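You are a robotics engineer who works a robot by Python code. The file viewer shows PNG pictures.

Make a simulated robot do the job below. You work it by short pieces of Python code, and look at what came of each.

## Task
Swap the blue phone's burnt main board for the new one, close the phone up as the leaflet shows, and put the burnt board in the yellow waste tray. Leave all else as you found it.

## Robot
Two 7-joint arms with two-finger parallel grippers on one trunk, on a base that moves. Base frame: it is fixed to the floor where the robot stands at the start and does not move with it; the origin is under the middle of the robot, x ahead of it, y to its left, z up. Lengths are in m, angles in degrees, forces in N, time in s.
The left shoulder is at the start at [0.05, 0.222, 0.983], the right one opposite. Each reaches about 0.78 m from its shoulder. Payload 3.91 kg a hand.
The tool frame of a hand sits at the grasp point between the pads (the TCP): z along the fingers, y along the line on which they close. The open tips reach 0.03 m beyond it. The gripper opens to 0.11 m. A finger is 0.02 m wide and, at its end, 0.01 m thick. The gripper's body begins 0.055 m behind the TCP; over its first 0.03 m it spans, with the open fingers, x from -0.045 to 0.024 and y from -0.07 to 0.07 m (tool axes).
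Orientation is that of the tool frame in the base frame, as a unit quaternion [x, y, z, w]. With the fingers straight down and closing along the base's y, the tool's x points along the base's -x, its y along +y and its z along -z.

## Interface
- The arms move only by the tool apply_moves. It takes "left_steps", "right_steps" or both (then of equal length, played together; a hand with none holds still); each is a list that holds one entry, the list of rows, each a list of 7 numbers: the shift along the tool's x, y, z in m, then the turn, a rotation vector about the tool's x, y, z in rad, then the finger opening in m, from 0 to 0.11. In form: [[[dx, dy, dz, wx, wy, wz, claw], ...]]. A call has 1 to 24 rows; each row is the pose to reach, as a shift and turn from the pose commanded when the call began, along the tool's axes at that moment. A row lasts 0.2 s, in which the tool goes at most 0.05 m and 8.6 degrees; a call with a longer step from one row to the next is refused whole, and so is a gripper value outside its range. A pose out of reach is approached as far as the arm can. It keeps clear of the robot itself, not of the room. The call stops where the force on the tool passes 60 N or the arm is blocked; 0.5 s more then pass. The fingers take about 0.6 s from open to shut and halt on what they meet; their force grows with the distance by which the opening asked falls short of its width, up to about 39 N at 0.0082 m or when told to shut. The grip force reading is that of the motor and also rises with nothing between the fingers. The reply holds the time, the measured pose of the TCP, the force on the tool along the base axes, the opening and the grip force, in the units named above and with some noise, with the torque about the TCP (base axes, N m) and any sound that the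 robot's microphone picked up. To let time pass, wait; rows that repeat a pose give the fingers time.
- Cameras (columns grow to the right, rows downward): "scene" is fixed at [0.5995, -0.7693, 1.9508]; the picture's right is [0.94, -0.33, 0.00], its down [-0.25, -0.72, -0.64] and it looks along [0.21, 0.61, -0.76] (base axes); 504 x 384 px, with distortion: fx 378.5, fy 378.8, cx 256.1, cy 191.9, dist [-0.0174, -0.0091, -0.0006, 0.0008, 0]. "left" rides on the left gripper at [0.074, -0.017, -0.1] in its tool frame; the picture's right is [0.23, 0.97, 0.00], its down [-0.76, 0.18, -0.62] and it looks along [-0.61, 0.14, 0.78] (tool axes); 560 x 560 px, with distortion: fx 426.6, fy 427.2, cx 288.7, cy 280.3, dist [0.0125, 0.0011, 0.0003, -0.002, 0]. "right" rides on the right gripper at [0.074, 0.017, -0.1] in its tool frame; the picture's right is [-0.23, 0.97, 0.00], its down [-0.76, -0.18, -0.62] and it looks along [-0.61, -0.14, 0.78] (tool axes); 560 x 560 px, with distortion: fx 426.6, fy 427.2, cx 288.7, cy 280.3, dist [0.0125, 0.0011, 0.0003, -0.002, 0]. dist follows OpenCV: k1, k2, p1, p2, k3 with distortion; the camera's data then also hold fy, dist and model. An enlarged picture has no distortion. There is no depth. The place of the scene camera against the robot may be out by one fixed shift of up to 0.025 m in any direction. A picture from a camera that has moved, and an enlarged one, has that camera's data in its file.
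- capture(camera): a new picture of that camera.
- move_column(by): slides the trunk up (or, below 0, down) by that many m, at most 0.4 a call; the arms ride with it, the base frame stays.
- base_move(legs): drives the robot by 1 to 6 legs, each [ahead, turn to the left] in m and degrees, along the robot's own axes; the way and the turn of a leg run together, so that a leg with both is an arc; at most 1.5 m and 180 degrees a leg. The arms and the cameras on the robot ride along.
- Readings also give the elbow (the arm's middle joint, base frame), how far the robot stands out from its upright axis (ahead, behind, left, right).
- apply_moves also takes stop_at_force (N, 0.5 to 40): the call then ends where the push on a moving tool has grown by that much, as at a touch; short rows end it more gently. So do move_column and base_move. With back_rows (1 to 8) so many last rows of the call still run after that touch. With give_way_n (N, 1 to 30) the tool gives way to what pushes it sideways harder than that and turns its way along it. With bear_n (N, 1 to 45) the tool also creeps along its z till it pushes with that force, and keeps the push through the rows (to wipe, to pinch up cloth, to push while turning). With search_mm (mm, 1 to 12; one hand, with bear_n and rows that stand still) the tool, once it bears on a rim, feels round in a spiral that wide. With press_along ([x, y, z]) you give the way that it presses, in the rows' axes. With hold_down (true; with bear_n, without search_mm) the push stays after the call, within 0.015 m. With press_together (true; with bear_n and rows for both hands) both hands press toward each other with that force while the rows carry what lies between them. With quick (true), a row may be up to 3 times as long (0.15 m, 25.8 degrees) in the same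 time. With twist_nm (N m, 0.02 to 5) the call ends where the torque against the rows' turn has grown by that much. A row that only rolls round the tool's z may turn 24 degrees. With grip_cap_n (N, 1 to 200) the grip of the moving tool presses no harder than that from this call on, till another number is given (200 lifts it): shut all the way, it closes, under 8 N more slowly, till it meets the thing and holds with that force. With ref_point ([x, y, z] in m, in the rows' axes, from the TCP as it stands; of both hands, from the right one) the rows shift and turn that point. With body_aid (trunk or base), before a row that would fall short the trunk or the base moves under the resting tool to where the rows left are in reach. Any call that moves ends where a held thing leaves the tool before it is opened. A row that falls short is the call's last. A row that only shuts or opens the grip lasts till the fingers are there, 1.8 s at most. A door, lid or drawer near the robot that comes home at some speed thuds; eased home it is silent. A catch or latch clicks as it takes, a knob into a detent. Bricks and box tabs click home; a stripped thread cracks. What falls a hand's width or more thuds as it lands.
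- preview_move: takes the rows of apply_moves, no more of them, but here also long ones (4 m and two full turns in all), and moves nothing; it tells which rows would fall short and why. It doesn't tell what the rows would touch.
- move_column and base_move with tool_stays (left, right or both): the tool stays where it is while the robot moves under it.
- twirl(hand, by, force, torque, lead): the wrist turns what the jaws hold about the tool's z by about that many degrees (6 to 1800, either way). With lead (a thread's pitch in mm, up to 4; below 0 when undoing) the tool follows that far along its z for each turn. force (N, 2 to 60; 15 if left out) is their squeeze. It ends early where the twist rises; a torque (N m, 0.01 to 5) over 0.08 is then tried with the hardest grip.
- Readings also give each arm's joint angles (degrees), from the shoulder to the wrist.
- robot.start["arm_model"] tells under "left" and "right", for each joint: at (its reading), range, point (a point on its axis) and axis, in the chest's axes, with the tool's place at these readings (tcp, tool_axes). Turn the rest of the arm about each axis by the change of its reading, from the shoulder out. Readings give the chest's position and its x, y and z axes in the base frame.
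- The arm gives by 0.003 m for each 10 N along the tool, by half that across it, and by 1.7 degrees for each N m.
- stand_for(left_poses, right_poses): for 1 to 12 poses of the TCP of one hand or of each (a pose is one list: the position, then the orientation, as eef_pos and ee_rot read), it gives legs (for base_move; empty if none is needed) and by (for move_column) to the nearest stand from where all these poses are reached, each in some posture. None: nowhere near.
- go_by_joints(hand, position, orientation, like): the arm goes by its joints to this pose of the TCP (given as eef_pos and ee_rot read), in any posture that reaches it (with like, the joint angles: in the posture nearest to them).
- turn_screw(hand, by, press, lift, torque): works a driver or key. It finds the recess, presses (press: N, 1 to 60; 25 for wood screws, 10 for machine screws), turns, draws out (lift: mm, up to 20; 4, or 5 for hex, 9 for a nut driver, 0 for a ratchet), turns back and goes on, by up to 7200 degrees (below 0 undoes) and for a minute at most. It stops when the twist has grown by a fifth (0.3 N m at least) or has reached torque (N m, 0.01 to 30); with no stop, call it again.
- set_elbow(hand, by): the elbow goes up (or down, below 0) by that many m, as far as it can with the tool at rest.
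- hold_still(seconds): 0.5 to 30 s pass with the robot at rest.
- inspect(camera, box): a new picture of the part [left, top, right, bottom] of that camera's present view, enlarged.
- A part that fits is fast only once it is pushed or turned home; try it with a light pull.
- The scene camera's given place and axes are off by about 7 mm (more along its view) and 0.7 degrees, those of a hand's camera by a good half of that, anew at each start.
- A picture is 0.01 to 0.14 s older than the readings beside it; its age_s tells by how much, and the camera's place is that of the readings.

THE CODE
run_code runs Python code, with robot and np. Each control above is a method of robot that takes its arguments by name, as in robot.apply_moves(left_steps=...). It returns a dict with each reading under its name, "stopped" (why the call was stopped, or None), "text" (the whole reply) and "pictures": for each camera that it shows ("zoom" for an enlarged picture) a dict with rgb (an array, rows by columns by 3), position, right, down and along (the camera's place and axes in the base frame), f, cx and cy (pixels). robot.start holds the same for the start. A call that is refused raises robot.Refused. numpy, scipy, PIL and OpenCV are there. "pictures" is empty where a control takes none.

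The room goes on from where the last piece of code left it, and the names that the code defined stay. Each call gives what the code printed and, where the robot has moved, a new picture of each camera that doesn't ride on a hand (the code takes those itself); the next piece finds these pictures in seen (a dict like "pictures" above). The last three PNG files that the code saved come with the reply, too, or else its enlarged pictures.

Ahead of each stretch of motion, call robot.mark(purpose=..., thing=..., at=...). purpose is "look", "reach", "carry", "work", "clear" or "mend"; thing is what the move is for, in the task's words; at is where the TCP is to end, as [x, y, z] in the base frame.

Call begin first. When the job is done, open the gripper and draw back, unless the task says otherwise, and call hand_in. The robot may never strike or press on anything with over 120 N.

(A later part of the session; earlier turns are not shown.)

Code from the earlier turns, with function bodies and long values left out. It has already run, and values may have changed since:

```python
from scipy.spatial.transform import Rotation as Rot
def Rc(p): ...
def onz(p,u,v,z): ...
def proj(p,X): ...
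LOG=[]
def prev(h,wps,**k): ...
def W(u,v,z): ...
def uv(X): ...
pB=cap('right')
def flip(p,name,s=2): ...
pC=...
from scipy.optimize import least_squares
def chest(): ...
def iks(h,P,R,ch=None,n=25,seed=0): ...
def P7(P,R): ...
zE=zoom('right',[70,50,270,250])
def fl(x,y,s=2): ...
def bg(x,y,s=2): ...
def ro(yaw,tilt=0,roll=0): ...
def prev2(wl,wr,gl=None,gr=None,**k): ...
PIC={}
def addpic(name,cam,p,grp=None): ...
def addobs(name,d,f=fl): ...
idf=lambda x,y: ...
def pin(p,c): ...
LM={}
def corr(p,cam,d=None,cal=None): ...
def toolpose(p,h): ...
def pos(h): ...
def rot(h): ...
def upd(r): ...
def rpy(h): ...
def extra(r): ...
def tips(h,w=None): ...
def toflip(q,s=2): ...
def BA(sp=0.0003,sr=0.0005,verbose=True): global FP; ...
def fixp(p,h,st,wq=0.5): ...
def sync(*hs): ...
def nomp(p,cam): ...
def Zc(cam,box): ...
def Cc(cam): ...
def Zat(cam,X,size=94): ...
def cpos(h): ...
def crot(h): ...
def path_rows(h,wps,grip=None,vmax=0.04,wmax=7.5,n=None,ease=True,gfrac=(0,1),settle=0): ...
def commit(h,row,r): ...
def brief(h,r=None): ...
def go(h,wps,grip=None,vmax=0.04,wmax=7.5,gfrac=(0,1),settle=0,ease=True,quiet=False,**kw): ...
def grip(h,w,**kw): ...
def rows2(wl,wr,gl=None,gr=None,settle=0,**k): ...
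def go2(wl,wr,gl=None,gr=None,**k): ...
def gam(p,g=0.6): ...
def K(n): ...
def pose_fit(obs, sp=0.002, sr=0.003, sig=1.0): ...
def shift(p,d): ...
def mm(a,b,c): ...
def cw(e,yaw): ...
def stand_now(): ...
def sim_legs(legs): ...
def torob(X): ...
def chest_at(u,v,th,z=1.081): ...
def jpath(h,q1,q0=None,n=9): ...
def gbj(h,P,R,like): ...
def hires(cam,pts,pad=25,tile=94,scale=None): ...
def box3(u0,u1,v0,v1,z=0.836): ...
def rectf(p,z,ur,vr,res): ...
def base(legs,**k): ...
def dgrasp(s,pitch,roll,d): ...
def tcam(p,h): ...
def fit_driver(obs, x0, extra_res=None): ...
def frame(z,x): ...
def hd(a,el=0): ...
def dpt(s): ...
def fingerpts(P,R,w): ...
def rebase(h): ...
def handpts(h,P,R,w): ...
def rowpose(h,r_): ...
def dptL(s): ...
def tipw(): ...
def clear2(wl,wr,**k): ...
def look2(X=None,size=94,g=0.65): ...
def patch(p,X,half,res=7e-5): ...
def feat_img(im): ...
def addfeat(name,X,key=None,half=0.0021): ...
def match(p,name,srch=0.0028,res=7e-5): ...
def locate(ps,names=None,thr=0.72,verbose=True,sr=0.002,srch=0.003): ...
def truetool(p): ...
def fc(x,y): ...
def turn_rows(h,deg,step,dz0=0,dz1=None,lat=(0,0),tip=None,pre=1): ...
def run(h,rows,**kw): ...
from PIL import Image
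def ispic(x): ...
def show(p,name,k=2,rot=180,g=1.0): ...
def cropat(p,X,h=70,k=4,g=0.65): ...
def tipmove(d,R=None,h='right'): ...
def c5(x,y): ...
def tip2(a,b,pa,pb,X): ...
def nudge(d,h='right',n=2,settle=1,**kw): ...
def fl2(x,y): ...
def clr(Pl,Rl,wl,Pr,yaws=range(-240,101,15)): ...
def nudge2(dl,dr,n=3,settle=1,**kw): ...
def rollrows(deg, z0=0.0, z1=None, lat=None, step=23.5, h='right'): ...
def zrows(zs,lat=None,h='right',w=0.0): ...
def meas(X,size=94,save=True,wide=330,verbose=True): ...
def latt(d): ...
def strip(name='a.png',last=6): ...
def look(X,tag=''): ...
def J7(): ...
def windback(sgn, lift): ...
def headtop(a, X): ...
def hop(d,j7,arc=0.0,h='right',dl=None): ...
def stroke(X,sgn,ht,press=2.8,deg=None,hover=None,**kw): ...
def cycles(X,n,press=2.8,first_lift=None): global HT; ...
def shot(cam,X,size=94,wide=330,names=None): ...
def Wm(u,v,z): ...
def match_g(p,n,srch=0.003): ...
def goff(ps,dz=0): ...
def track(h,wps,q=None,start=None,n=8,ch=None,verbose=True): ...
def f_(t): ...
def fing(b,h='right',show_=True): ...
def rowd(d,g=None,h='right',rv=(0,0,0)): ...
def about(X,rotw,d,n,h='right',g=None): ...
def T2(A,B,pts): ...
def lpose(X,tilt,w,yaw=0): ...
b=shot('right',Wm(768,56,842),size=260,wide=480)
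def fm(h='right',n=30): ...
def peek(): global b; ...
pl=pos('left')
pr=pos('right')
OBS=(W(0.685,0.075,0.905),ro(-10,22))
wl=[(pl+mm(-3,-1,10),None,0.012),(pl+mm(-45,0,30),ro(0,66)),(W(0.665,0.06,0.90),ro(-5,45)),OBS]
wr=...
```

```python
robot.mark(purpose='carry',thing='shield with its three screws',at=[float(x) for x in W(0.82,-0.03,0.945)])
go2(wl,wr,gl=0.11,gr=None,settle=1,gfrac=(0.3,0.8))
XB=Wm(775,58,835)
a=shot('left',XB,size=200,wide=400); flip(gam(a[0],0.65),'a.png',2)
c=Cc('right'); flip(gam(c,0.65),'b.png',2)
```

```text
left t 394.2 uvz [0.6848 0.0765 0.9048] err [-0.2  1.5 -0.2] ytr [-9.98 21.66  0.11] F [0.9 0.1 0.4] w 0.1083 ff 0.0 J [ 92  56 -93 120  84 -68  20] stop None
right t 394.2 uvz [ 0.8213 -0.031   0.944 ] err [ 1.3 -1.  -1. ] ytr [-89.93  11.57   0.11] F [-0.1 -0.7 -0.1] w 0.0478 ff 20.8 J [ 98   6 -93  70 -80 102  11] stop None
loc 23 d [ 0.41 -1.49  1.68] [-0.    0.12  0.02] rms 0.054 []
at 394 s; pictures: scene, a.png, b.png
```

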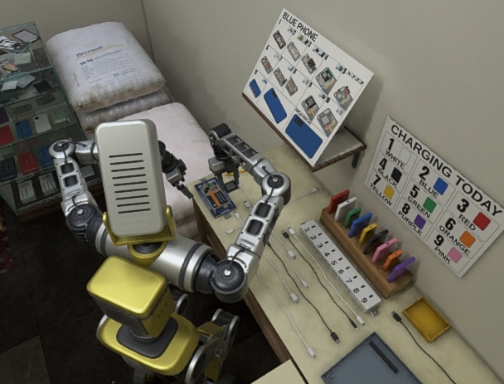

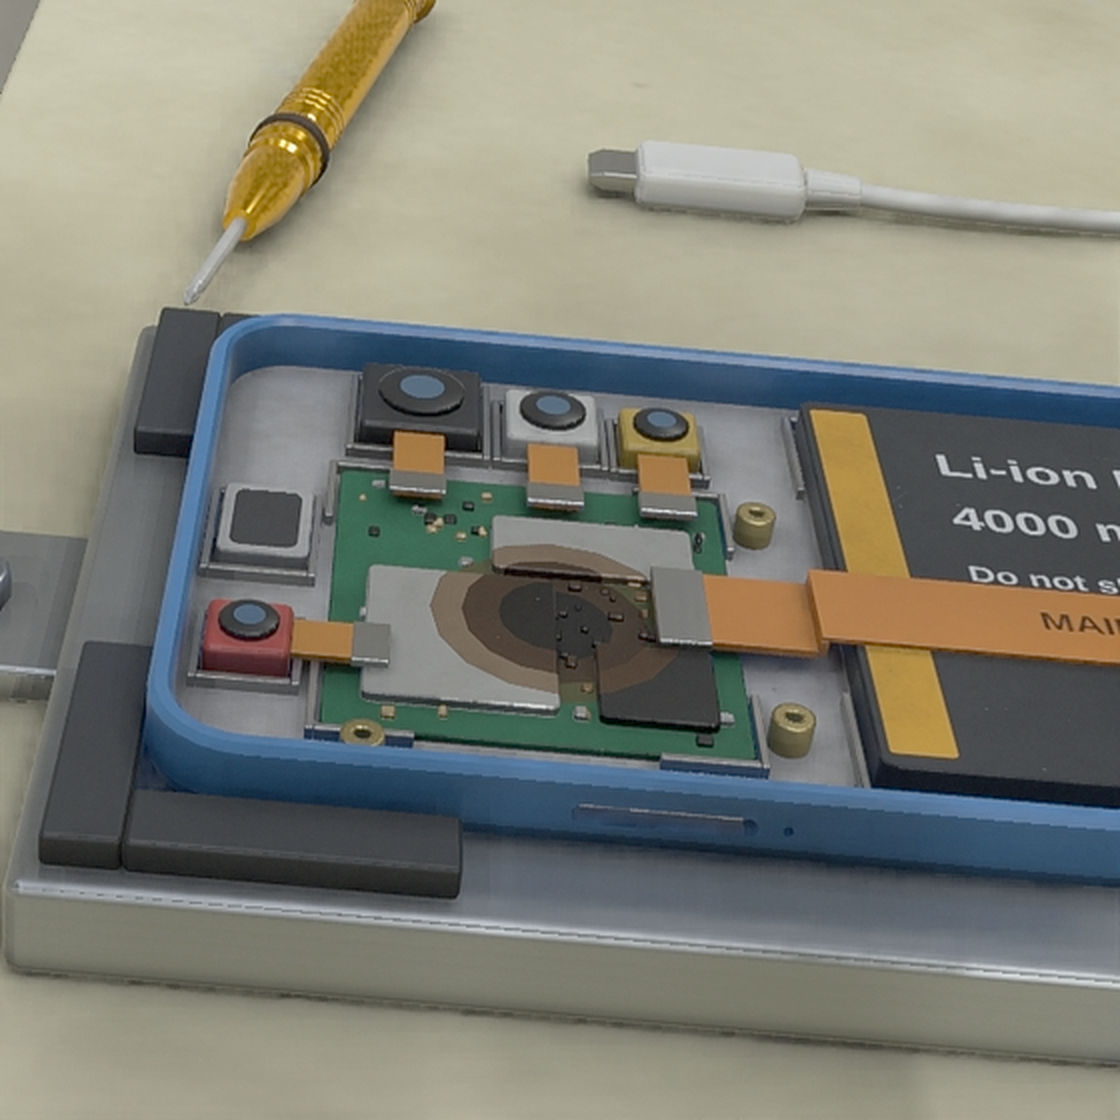

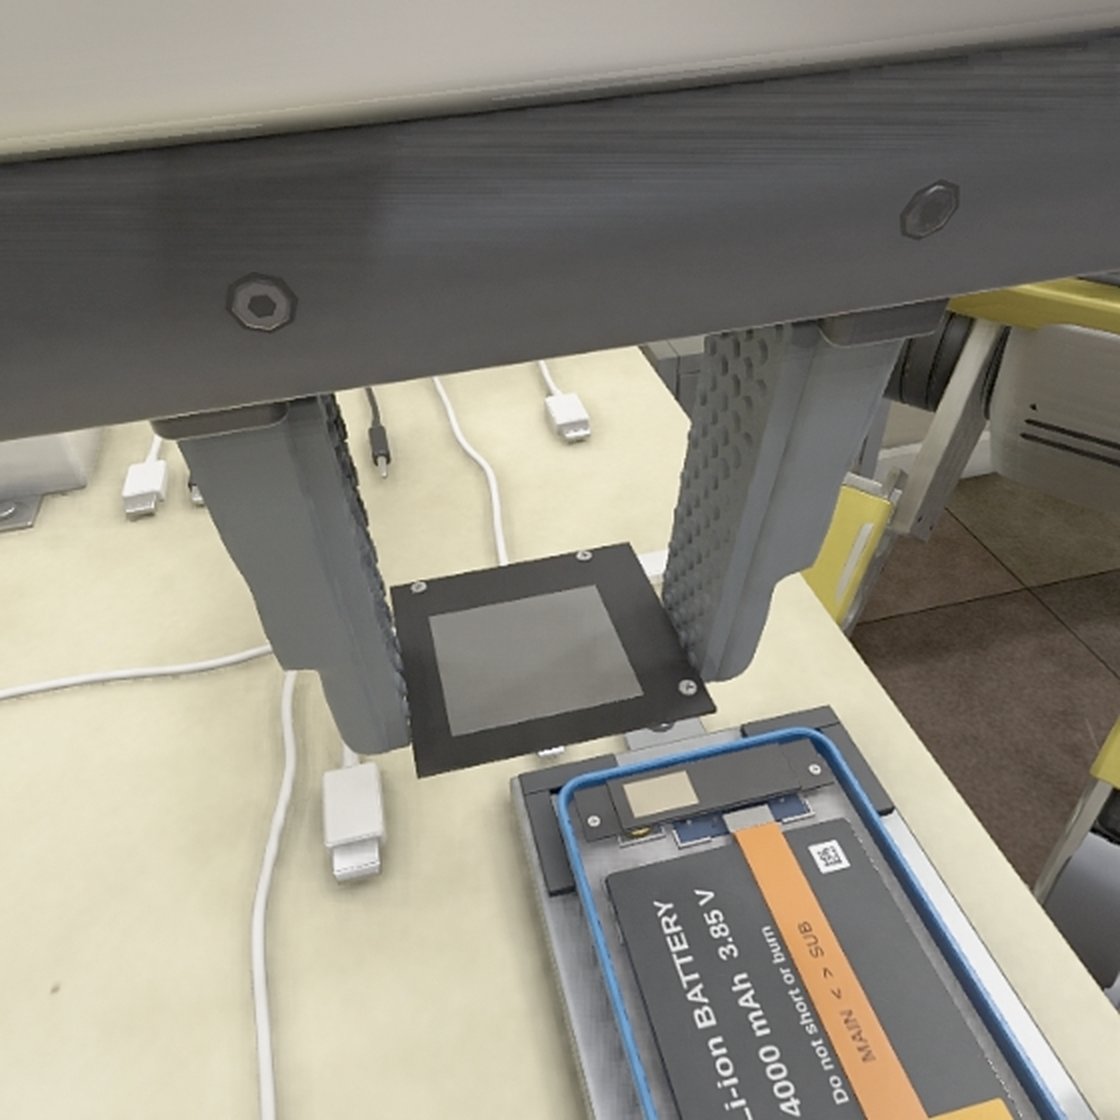

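```python
BL=[]
for X in (Wm(792,58,835),Wm(762,72,835),Wm(765,44,835)):
    q=shot('left',X,size=94,wide=400); BL.append(q[0])
BLW=a[0]
flip(gam(BL[0],0.65),'a.png',2); flip(gam(BL[1],0.65),'b.png',2)
q=shot('right',Wm(770,-48,835),size=94,wide=400); SUBR=q[0]; flip(gam(SUBR,0.65),'c.png',2)
```

```text
loc 12 d [ 0.18 -1.5   1.46] [0.03 0.04 0.02] rms 0.044 []
loc 16 d [ 0.39 -1.43  1.25] [-0.02  0.03  0.02] rms 0.058 ['e3']
loc 14 d [ 0.66 -1.24  1.86] [-0.04  0.17 -0.02] rms 0.053 []
loc 13 d [-1.22 -1.15 -0.17] [0.01 0.   0.19] rms 0.038 []
at 394 s; pictures: a.png, b.png, c.png
```

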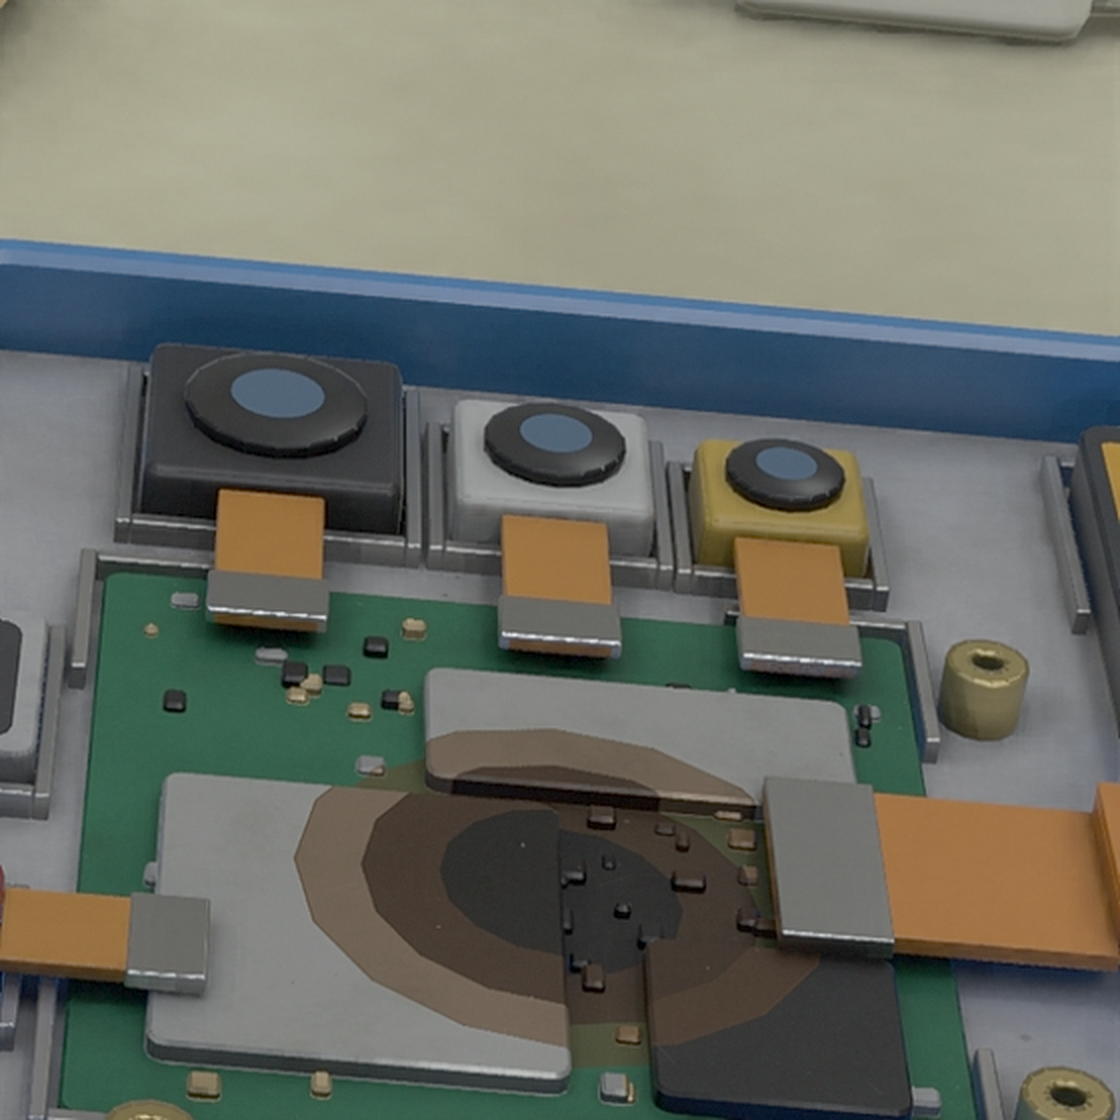

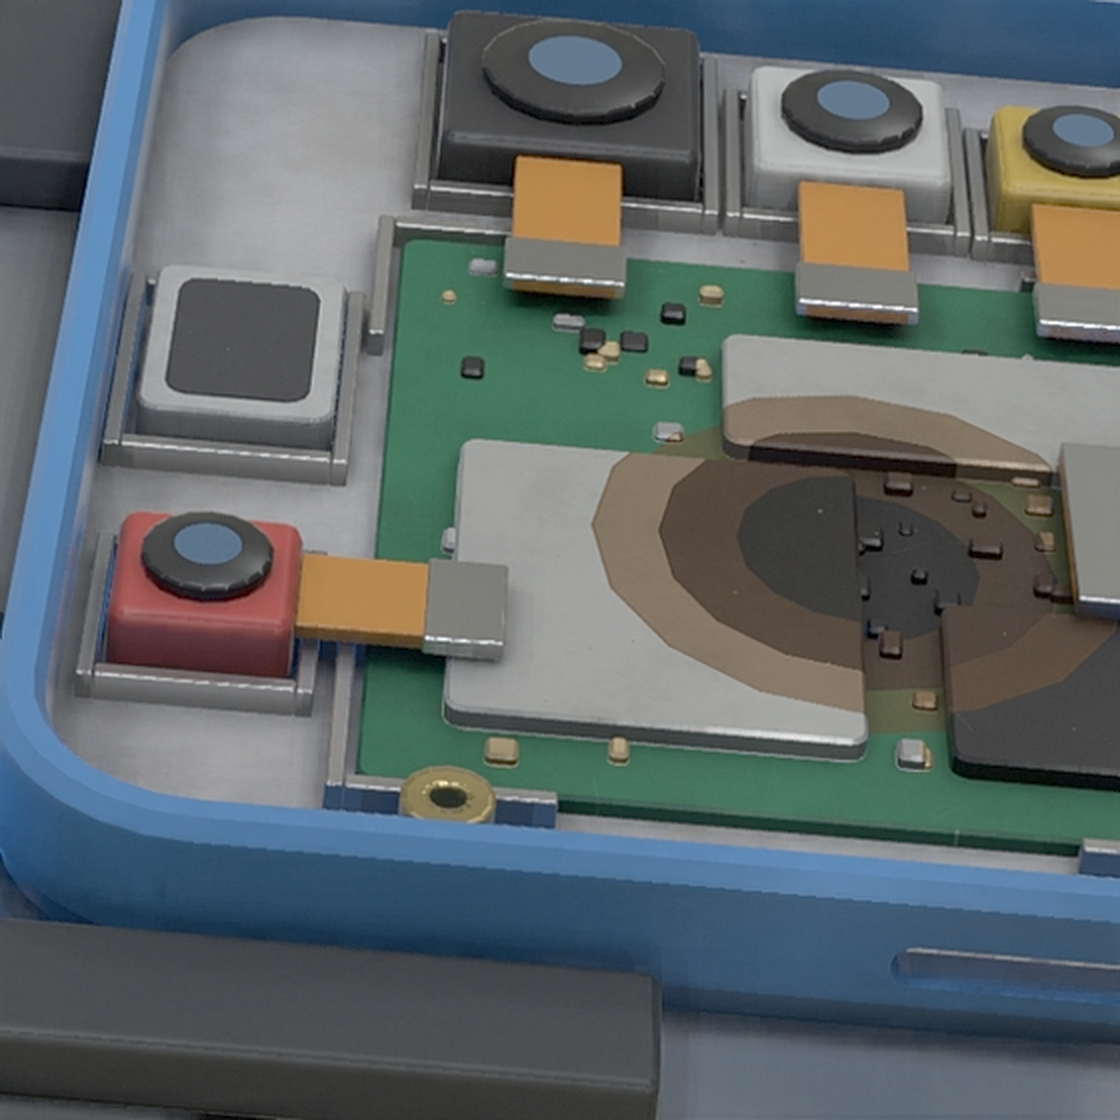

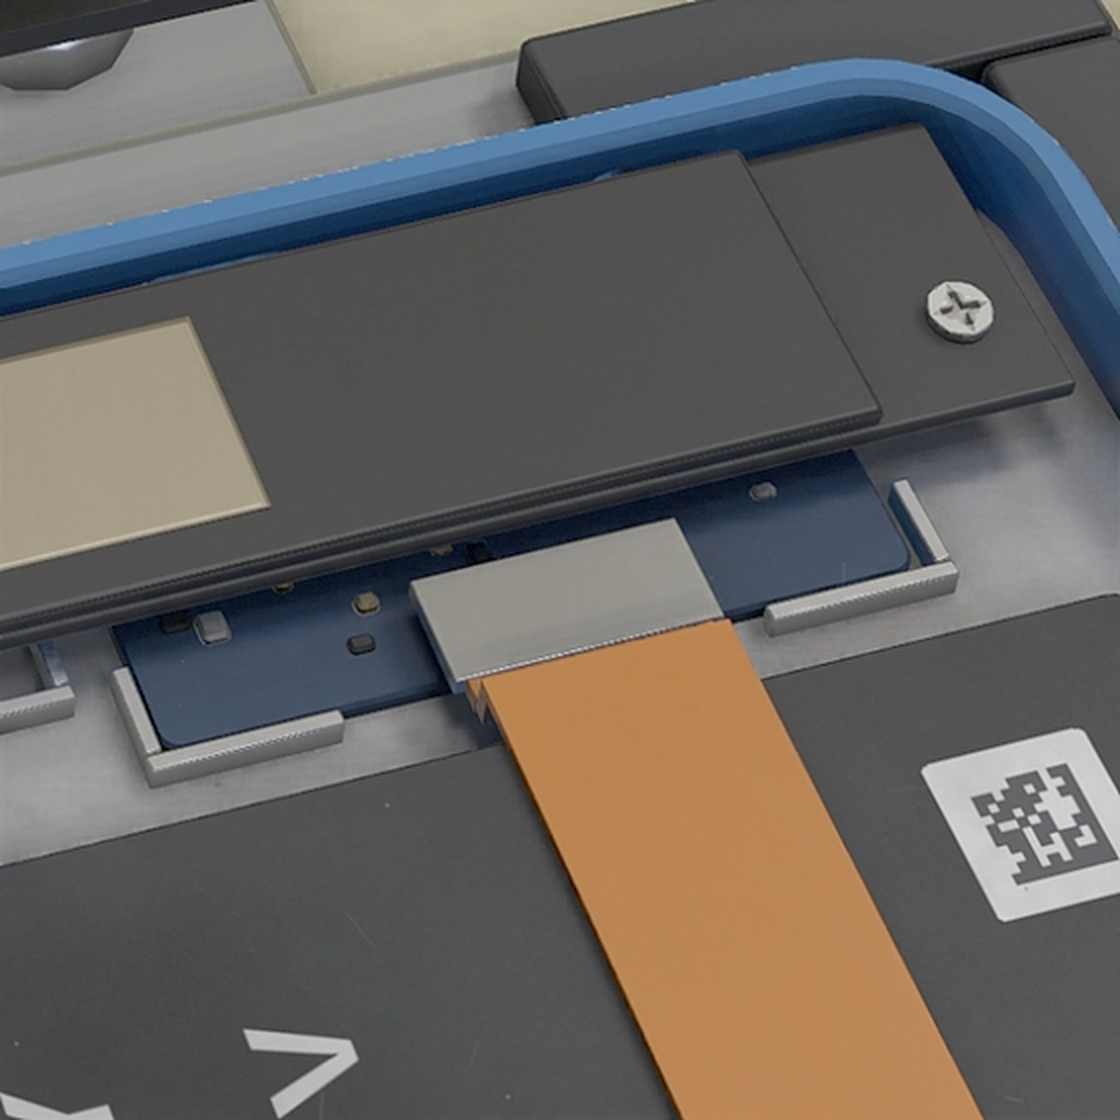

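```python
Pt,Rt=pos('right'),rot('right')
zs=Zat('right',Pt+Rt.apply([0,0,0.028]),size=190); flip(gam(zs,0.65),'a.png',2); ZS=zs
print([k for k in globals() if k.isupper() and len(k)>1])
print({k:(uv(v)*1000).round(1).tolist() for k,v in LM.items()})
print(stand_now(), chest())
for P,R in ((W(0.855,-0.915,0.862),ro(-90,11.5)),):
    for m,q in iks('right',P,R)[:4]: print(round(m),q.round())
```

```text
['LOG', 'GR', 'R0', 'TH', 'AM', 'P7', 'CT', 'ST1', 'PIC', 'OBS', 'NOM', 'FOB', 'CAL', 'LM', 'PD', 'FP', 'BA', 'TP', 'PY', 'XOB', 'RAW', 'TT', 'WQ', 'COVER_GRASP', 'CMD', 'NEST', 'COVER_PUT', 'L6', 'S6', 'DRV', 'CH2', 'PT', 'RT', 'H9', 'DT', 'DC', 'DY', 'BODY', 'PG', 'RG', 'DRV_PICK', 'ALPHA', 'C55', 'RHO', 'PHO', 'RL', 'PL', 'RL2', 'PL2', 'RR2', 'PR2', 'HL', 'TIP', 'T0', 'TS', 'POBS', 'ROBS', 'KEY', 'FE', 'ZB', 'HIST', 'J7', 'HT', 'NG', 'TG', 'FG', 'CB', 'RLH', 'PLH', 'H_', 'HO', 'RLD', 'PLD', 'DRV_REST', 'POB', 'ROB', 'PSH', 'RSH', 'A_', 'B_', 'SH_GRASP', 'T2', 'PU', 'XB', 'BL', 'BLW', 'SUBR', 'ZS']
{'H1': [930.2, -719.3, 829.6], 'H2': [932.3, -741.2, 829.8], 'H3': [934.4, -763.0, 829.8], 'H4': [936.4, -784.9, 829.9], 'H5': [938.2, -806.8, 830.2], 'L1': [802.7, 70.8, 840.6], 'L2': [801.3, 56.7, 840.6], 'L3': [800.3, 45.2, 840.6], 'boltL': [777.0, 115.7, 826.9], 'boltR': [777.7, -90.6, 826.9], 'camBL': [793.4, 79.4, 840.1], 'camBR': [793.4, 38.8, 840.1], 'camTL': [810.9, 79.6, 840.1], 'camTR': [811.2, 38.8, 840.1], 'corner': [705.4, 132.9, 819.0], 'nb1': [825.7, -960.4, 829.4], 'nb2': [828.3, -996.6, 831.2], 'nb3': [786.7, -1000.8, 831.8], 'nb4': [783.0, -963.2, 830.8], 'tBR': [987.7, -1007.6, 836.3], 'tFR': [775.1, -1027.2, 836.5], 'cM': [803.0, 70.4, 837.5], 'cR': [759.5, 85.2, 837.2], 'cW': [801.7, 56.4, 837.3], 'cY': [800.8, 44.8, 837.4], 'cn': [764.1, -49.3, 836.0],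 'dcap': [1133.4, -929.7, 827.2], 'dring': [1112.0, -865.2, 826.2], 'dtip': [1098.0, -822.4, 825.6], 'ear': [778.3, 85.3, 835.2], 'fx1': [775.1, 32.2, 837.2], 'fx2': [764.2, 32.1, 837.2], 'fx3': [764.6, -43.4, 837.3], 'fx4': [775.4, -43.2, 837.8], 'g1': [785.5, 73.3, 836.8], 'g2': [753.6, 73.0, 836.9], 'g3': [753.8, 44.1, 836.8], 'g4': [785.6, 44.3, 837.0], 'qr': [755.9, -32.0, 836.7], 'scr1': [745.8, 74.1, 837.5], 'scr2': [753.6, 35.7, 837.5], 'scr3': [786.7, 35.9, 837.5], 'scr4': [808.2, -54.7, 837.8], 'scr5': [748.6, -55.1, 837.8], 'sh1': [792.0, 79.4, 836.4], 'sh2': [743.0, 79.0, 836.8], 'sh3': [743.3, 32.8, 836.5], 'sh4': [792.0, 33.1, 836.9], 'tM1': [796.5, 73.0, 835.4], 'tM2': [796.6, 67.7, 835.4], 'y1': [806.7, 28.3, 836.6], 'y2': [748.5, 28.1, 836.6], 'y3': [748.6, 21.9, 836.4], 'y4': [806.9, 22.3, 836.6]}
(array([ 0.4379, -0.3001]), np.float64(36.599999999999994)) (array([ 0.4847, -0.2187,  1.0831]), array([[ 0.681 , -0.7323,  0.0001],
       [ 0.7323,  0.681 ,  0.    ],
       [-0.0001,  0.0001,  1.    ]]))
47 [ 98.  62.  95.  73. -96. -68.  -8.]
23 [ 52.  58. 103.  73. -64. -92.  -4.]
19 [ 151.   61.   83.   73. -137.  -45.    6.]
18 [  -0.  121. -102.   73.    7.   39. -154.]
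at 394 s; pictures: a.png
```

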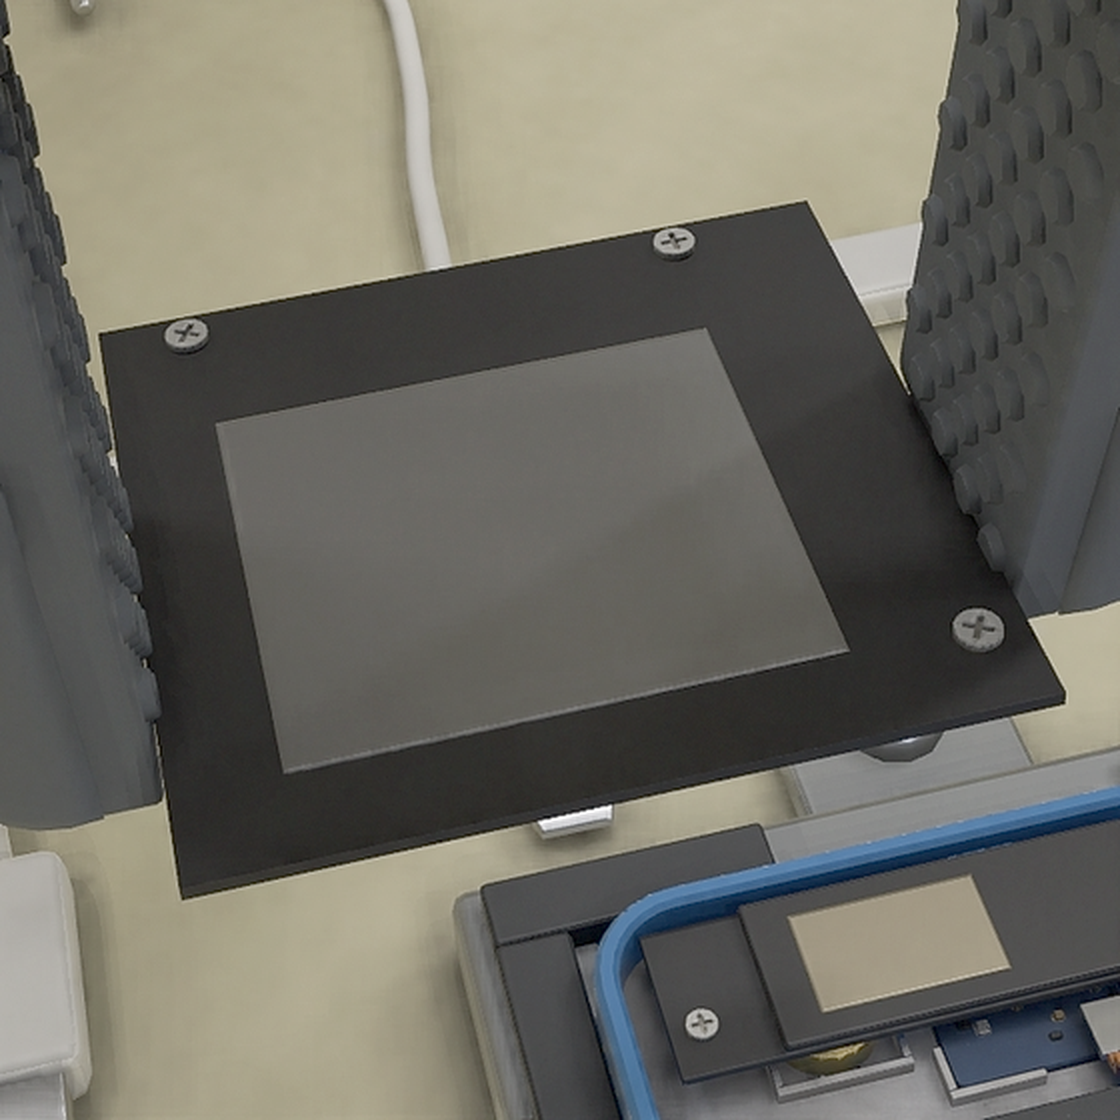

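```python
def fitbody(obs,x0=None,prior=None):
    # obs: (pic,model point (3, base axes about own origin),px,py) -> origin, Rot
    def f(x):
        R=Rot.from_rotvec(x[3:]); r=[(proj(p,x[:3]+R.apply(m))-[a,b]) for p,m,a,b in obs]
        r=np.concatenate(r)
        if prior is not None: r=np.r_[r,(x-x0)/prior]
        return r
    s=least_squares(f,x0,x_scale=[1e-3]*3+[1e-2]*3); print('rms px',np.sqrt((s.fun[:2*len(obs)]**2).mean()).round(2))
    return s.x[:3],Rot.from_rotvec(s.x[3:])
SHC=Wm(767.55,56.1,836.7)
Rph=Rot.from_euler('z',0.33,degrees=True)
SHM={'sh1':Rph.apply(mm(24.4,23.15,0)),'sh2':Rph.apply(mm(-24.4,23.15,0)),'sh3':Rph.apply(mm(-24.4,-23.15,0)),'sh4':Rph.apply(mm(24.4,-23.15,0))}
for k in('g1','g2','g3','g4'): SHM[k]=(LM[k]-SHC)*[1,1,0]+mm(0,0,0.15)
for k in('scr1','scr2','scr3'): SHM[k]=(LM[k]-SHC)*[1,1,0]+mm(0,0,0.8)
px={'sh1':(182,888),'sh2':(1064,691),'sh3':(807,201),'sh4':(99,333),'g1':(284,771),'g2':(849,649),'g3':(706,328),'g4':(216,423)}
C,R=fitbody([(ZS,SHM[k],*fl2(*v)) for k,v in px.items()],np.r_[Pt+Rt.apply([0,0,0.028]),0,0,0])
print(uv(C)*1000,np.degrees(uv(R.as_rotvec())))
Pt,Rt=truetool(ZS); SH_IN=(Rt.inv().apply(C-Pt),Rt.inv()*R); print('in tool',SH_IN[0]*1000)
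for k in SHM: print(k,(Rt.inv().apply(C+R.apply(SHM[k])-Pt)*1000).round(2))
print({k:type(v) for k,v in PIC.items()} if isinstance(PIC,dict) else len(PIC))
pics=[k for k,v in globals().items() if isinstance(v,dict) and 'rgb' in v and 'position' in v]
for k in pics:
    p=globals()[k]; o=[]
    for nm,X in(('ped',W(0.855,-0.915,0.825)),('twz',W(0.18,-0.71,0.82))):
        c=(X-p['position'])@Rc(p).T
        if c[2]>0:
            q=proj(p,X)
            if 0<q[0]<p['rgb'].shape[1] and 0<q[1]<p['rgb'].shape[0]: o.append((nm,round(p['f']/c[2]/1000,2)))
    if o: print(k,o)
```

```text
rms px 0.59
[821.3302 -41.1075 917.2922] [ 1.4895 -0.3372  0.0773]
in tool [-4.5006 -0.0155 28.1825]
sh1 [18.17 24.25 22.83]
sh2 [ 17.93 -24.55  23.08]
sh3 [-27.17 -24.28  33.54]
sh4 [-26.93  24.52  33.28]
g1 [12.17 17.94 24.09]
g2 [ 11.96 -13.93  24.27]
g3 [-16.2  -13.78  30.8 ]
g4 [-16.03  18.03  30.63]
scr1 [ 12.88 -21.74  23.42]
scr2 [-24.54 -13.93  32.07]
scr3 [-24.38  19.17  31.89]
{'zF': <class 'tuple'>, 'zS': <class 'tuple'>, 'z1l': <class 'tuple'>, 'z1l2': <class 'tuple'>, 'z1r': <class 'tuple'>, 'zr': <class 'tuple'>, 'zA': <class 'tuple'>, 'zE': <class 'tuple'>, 'zT': <class 'tuple'>, 'z2r': <class 'tuple'>, 'z2l': <class 'tuple'>, 'H9': <class 'tuple'>, 'p9': <class 'tuple'>, 'z6a': <class 'tuple'>, 'z6b': <class 'tuple'>, 'z6s': <class 'tuple'>, 'p9a': <class 'tuple'>, 'p8r': <class 'tuple'>, 'z8c': <class 'tuple'>, 'zE2': <class 'tuple'>, 'zd': <class 'tuple'>}
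pA [('ped', np.float64(0.48))]
zA [('ped', np.float64(1.5))]
pB [('twz', np.float64(0.76))]
pC [('twz', np.float64(0.78))]
pE [('ped', np.float64(0.58))]
zE [('ped', np.float64(1.65))]
p1l [('ped', np.float64(0.39))]
Traceback (most recent call last):
  File "code201", line 25, in <module>
    c=(X-p['position'])@Rc(p).T
         ~^^^^^^^^^^^^
IndexError: only integers, slices (`:`), ellipsis (`...`), numpy.newaxis (`None`) and integer or boolean arrays are valid indices
at 394 s; pictures: none, as the robot has not moved
```

```python
for k in pics:
    p=globals()[k]; o=[]
    try:
        for nm,X in(('ped',W(0.855,-0.915,0.825)),('twz',W(0.18,-0.71,0.82))):
            c=(X-p['position'])@Rc(p).T
            if c[2]>0:
                q=proj(p,X)
                if 0<q[0]<p['rgb'].shape[1] and 0<q[1]<p['rgb'].shape[0]: o.append((nm,float(round(p['f']/c[2]/1000,2))))
    except Exception as e: continue
    if o: print(k,o,end='; ')
show(zE,'a.png',2,180,0.7); show(pB,'b.png',2,180,0.7); show(pC,'c.png',2,180,0.7)
```

```text
pA [('ped', 0.48)]; zA [('ped', 1.5)]; pB [('twz', 0.76)]; pC [('twz', 0.78)]; pE [('ped', 0.58)]; zE [('ped', 1.65)]; p1l [('ped', 0.39)]; p8r [('ped', 1.42)]; p8r_ [('ped', 1.41)]; pp1l [('ped', 0.4)]; p10r [('ped', 0.89)]; pr_ [('ped', 0.52)];
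at 394 s; pictures: a.png, b.png, c.png
```

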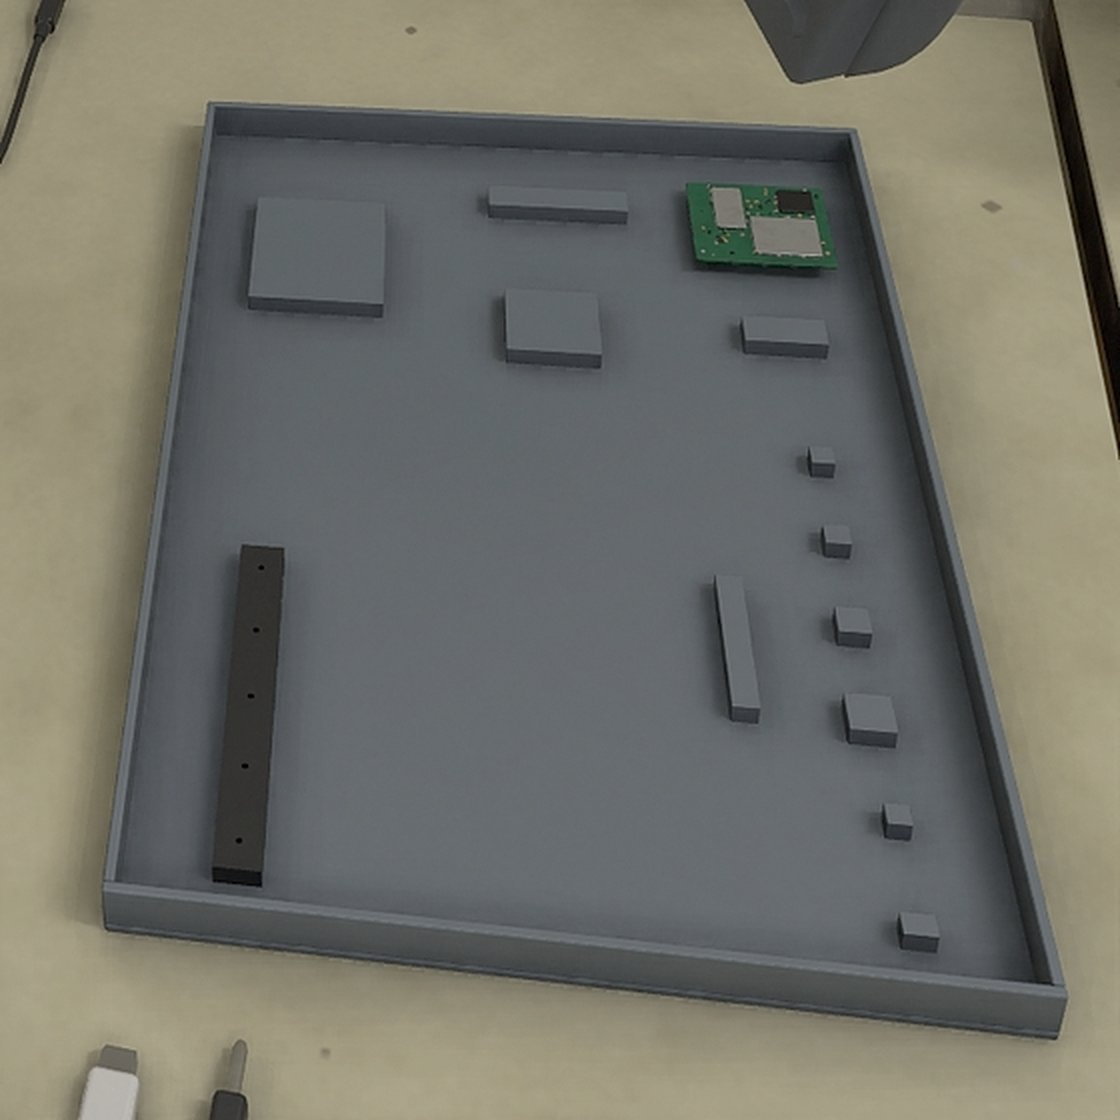

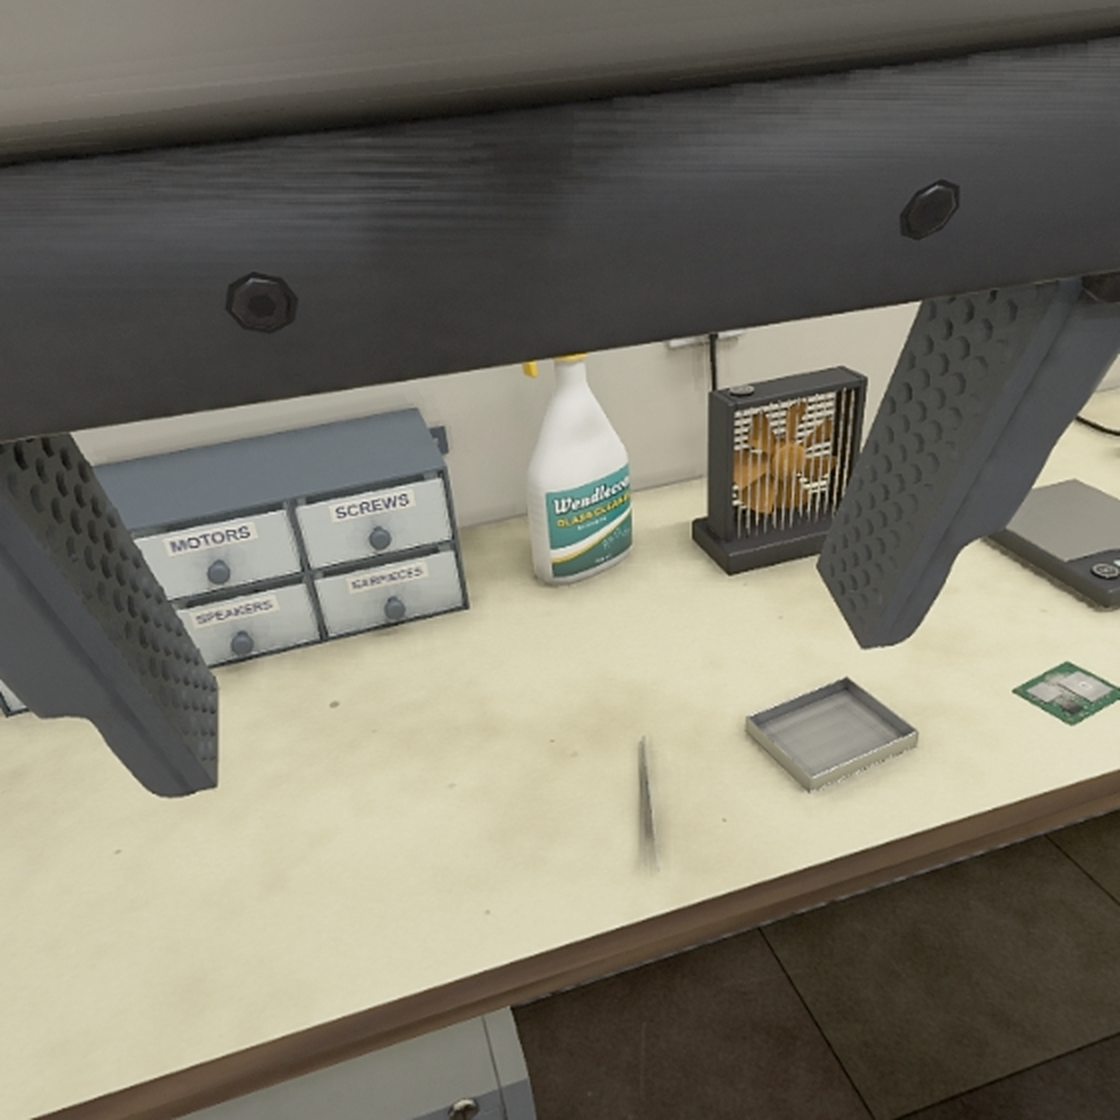

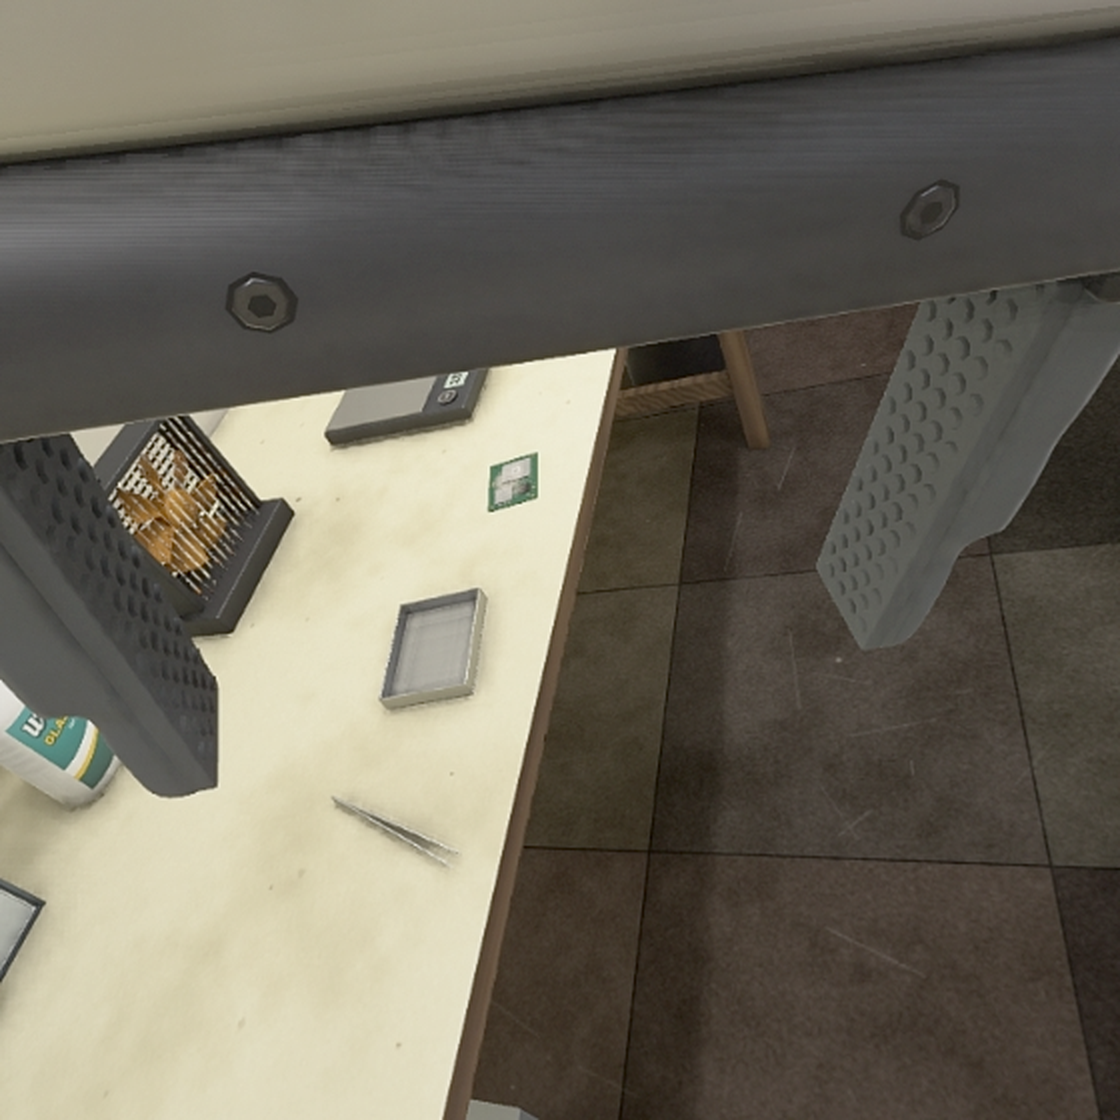

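```python
ped=[onz(zE,*fl2(*p),0.8285) for p in((506,290),(598,292),(601,355),(506,352))]
print([(uv(x)*1000).round(1).tolist() for x in ped])
Rs=rot('right'); Rlev=(Rs*SH_IN[1]).inv()*Rs   # hand orientation that makes the shield level, as in the phone
def shpose(C,yaw):
    R=Rot.from_euler('z',yaw,degrees=True)*Rlev; return C-R.apply(SH_IN[0]),R
rebase('right')
for yf in (5,-85):
    print('yaw',yf)
    wps=[shpose(W(0.87,-0.25,0.915),yf*0.2),shpose(W(0.92,-0.5,0.91),yf*0.5),shpose(W(0.90,-0.75,0.895),yf*0.85),shpose(W(0.855,-0.915,0.86),yf),shpose(W(0.855,-0.915,0.83),yf)]
    track('right',wps); prev('right',wps)
```

```text
[[880.0, -940.8, 828.5], [852.3, -945.1, 828.5], [850.3, -916.3, 828.5], [878.0, -912.3, 828.5]]
yaw 5
right [ 0.87  -0.239  0.941] J [100  47 -93 111 -80 104  10] err 0.0 elb [ 0.91 -0.48  1.12] wr [ 0.87 -0.2   1.13]
right [ 0.92  -0.489  0.936] J [102  96 -93 124 -92 110 -29] err 0.0 elb [ 0.78 -0.7   1.08] wr [ 0.92 -0.45  1.12]
right [ 0.899 -0.739  0.921] J [ 100  130  -88  108 -106  103  -83] err 0.0 elb [ 0.62 -0.75  1.05] wr [ 0.9  -0.7   1.11]
right [ 0.854 -0.904  0.886] J [  99  135  -91   79 -110   89 -115] err 0.0 elb [ 0.59 -0.75  1.05] wr [ 0.85 -0.86  1.07]
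right [ 0.854 -0.904  0.856] J [ 102  136  -96   79 -111   86 -115] err 0.0 elb [ 0.59 -0.74  1.04] wr [ 0.85 -0.86  1.04]
24 every row is in reach
yaw -85
right [ 0.873 -0.24   0.941] J [100  47 -94 108 -77 103  25] err 0.0 elb [ 0.9  -0.49  1.12] wr [ 0.89 -0.2   1.13]
right [ 0.927 -0.492  0.936] J [102  95 -94 115 -85 111  11] err 0.0 elb [ 0.79 -0.69  1.08] wr [ 0.96 -0.46  1.12]
right [ 0.91  -0.747  0.921] J [ 97 120 -88  89 -96 111 -13] err 0.0 elb [ 0.67 -0.74  1.07] wr [ 0.95 -0.73  1.11]
right [ 0.866 -0.914  0.886] J [  95  118  -92   49 -102  101  -38] err 0.0 elb [ 0.68 -0.74  1.07] wr [ 0.91 -0.91  1.07]
right [ 0.866 -0.914  0.856] J [ 100  118  -99   48 -101   97  -38] err 0.0 elb [ 0.68 -0.74  1.06] wr [ 0.91 -0.91  1.04]
24 every row is in reach
at 394 s; pictures: scene
```

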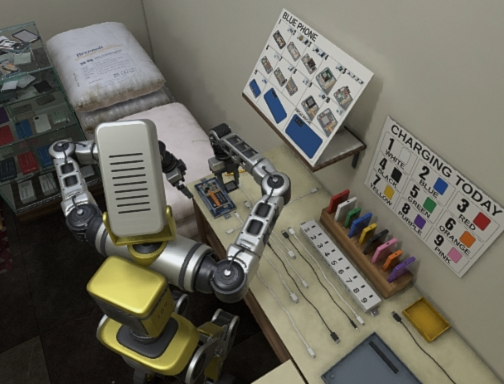

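```python
wps=[shpose(W(0.87,-0.25,0.915),1),shpose(W(0.915,-0.5,0.915),2.5),shpose(W(0.90,-0.75,0.912),4),shpose(W(0.866,-0.895,0.905),5)]
robot.mark(purpose='carry',thing='shield with its three screws, to its block in the grey tray',at=[float(x) for x in shpose(W(0.862,-0.925,0.829),5)[0]])
print(len(path_rows('right',wps,vmax=0.043)))
go('right',wps,vmax=0.043)
c=Cc('right'); flip(gam(c,0.65),'a.png',2); TR1=Zat('right',W(0.84,-0.93,0.828),size=300); flip(gam(TR1,0.65),'b.png',2)
```

```text
21
right t 398.9 uvz [ 0.8625 -0.8846  0.9308] err [-2.7 -0.3 -0.6] ytr [-85.08  13.31  -0.34] F [-0.   0.3  0.1] w 0.0478 ff 20.7 J [  81  136  -85   83  -96   85 -110] stop None
at 399 s; pictures: scene, a.png, b.png
```

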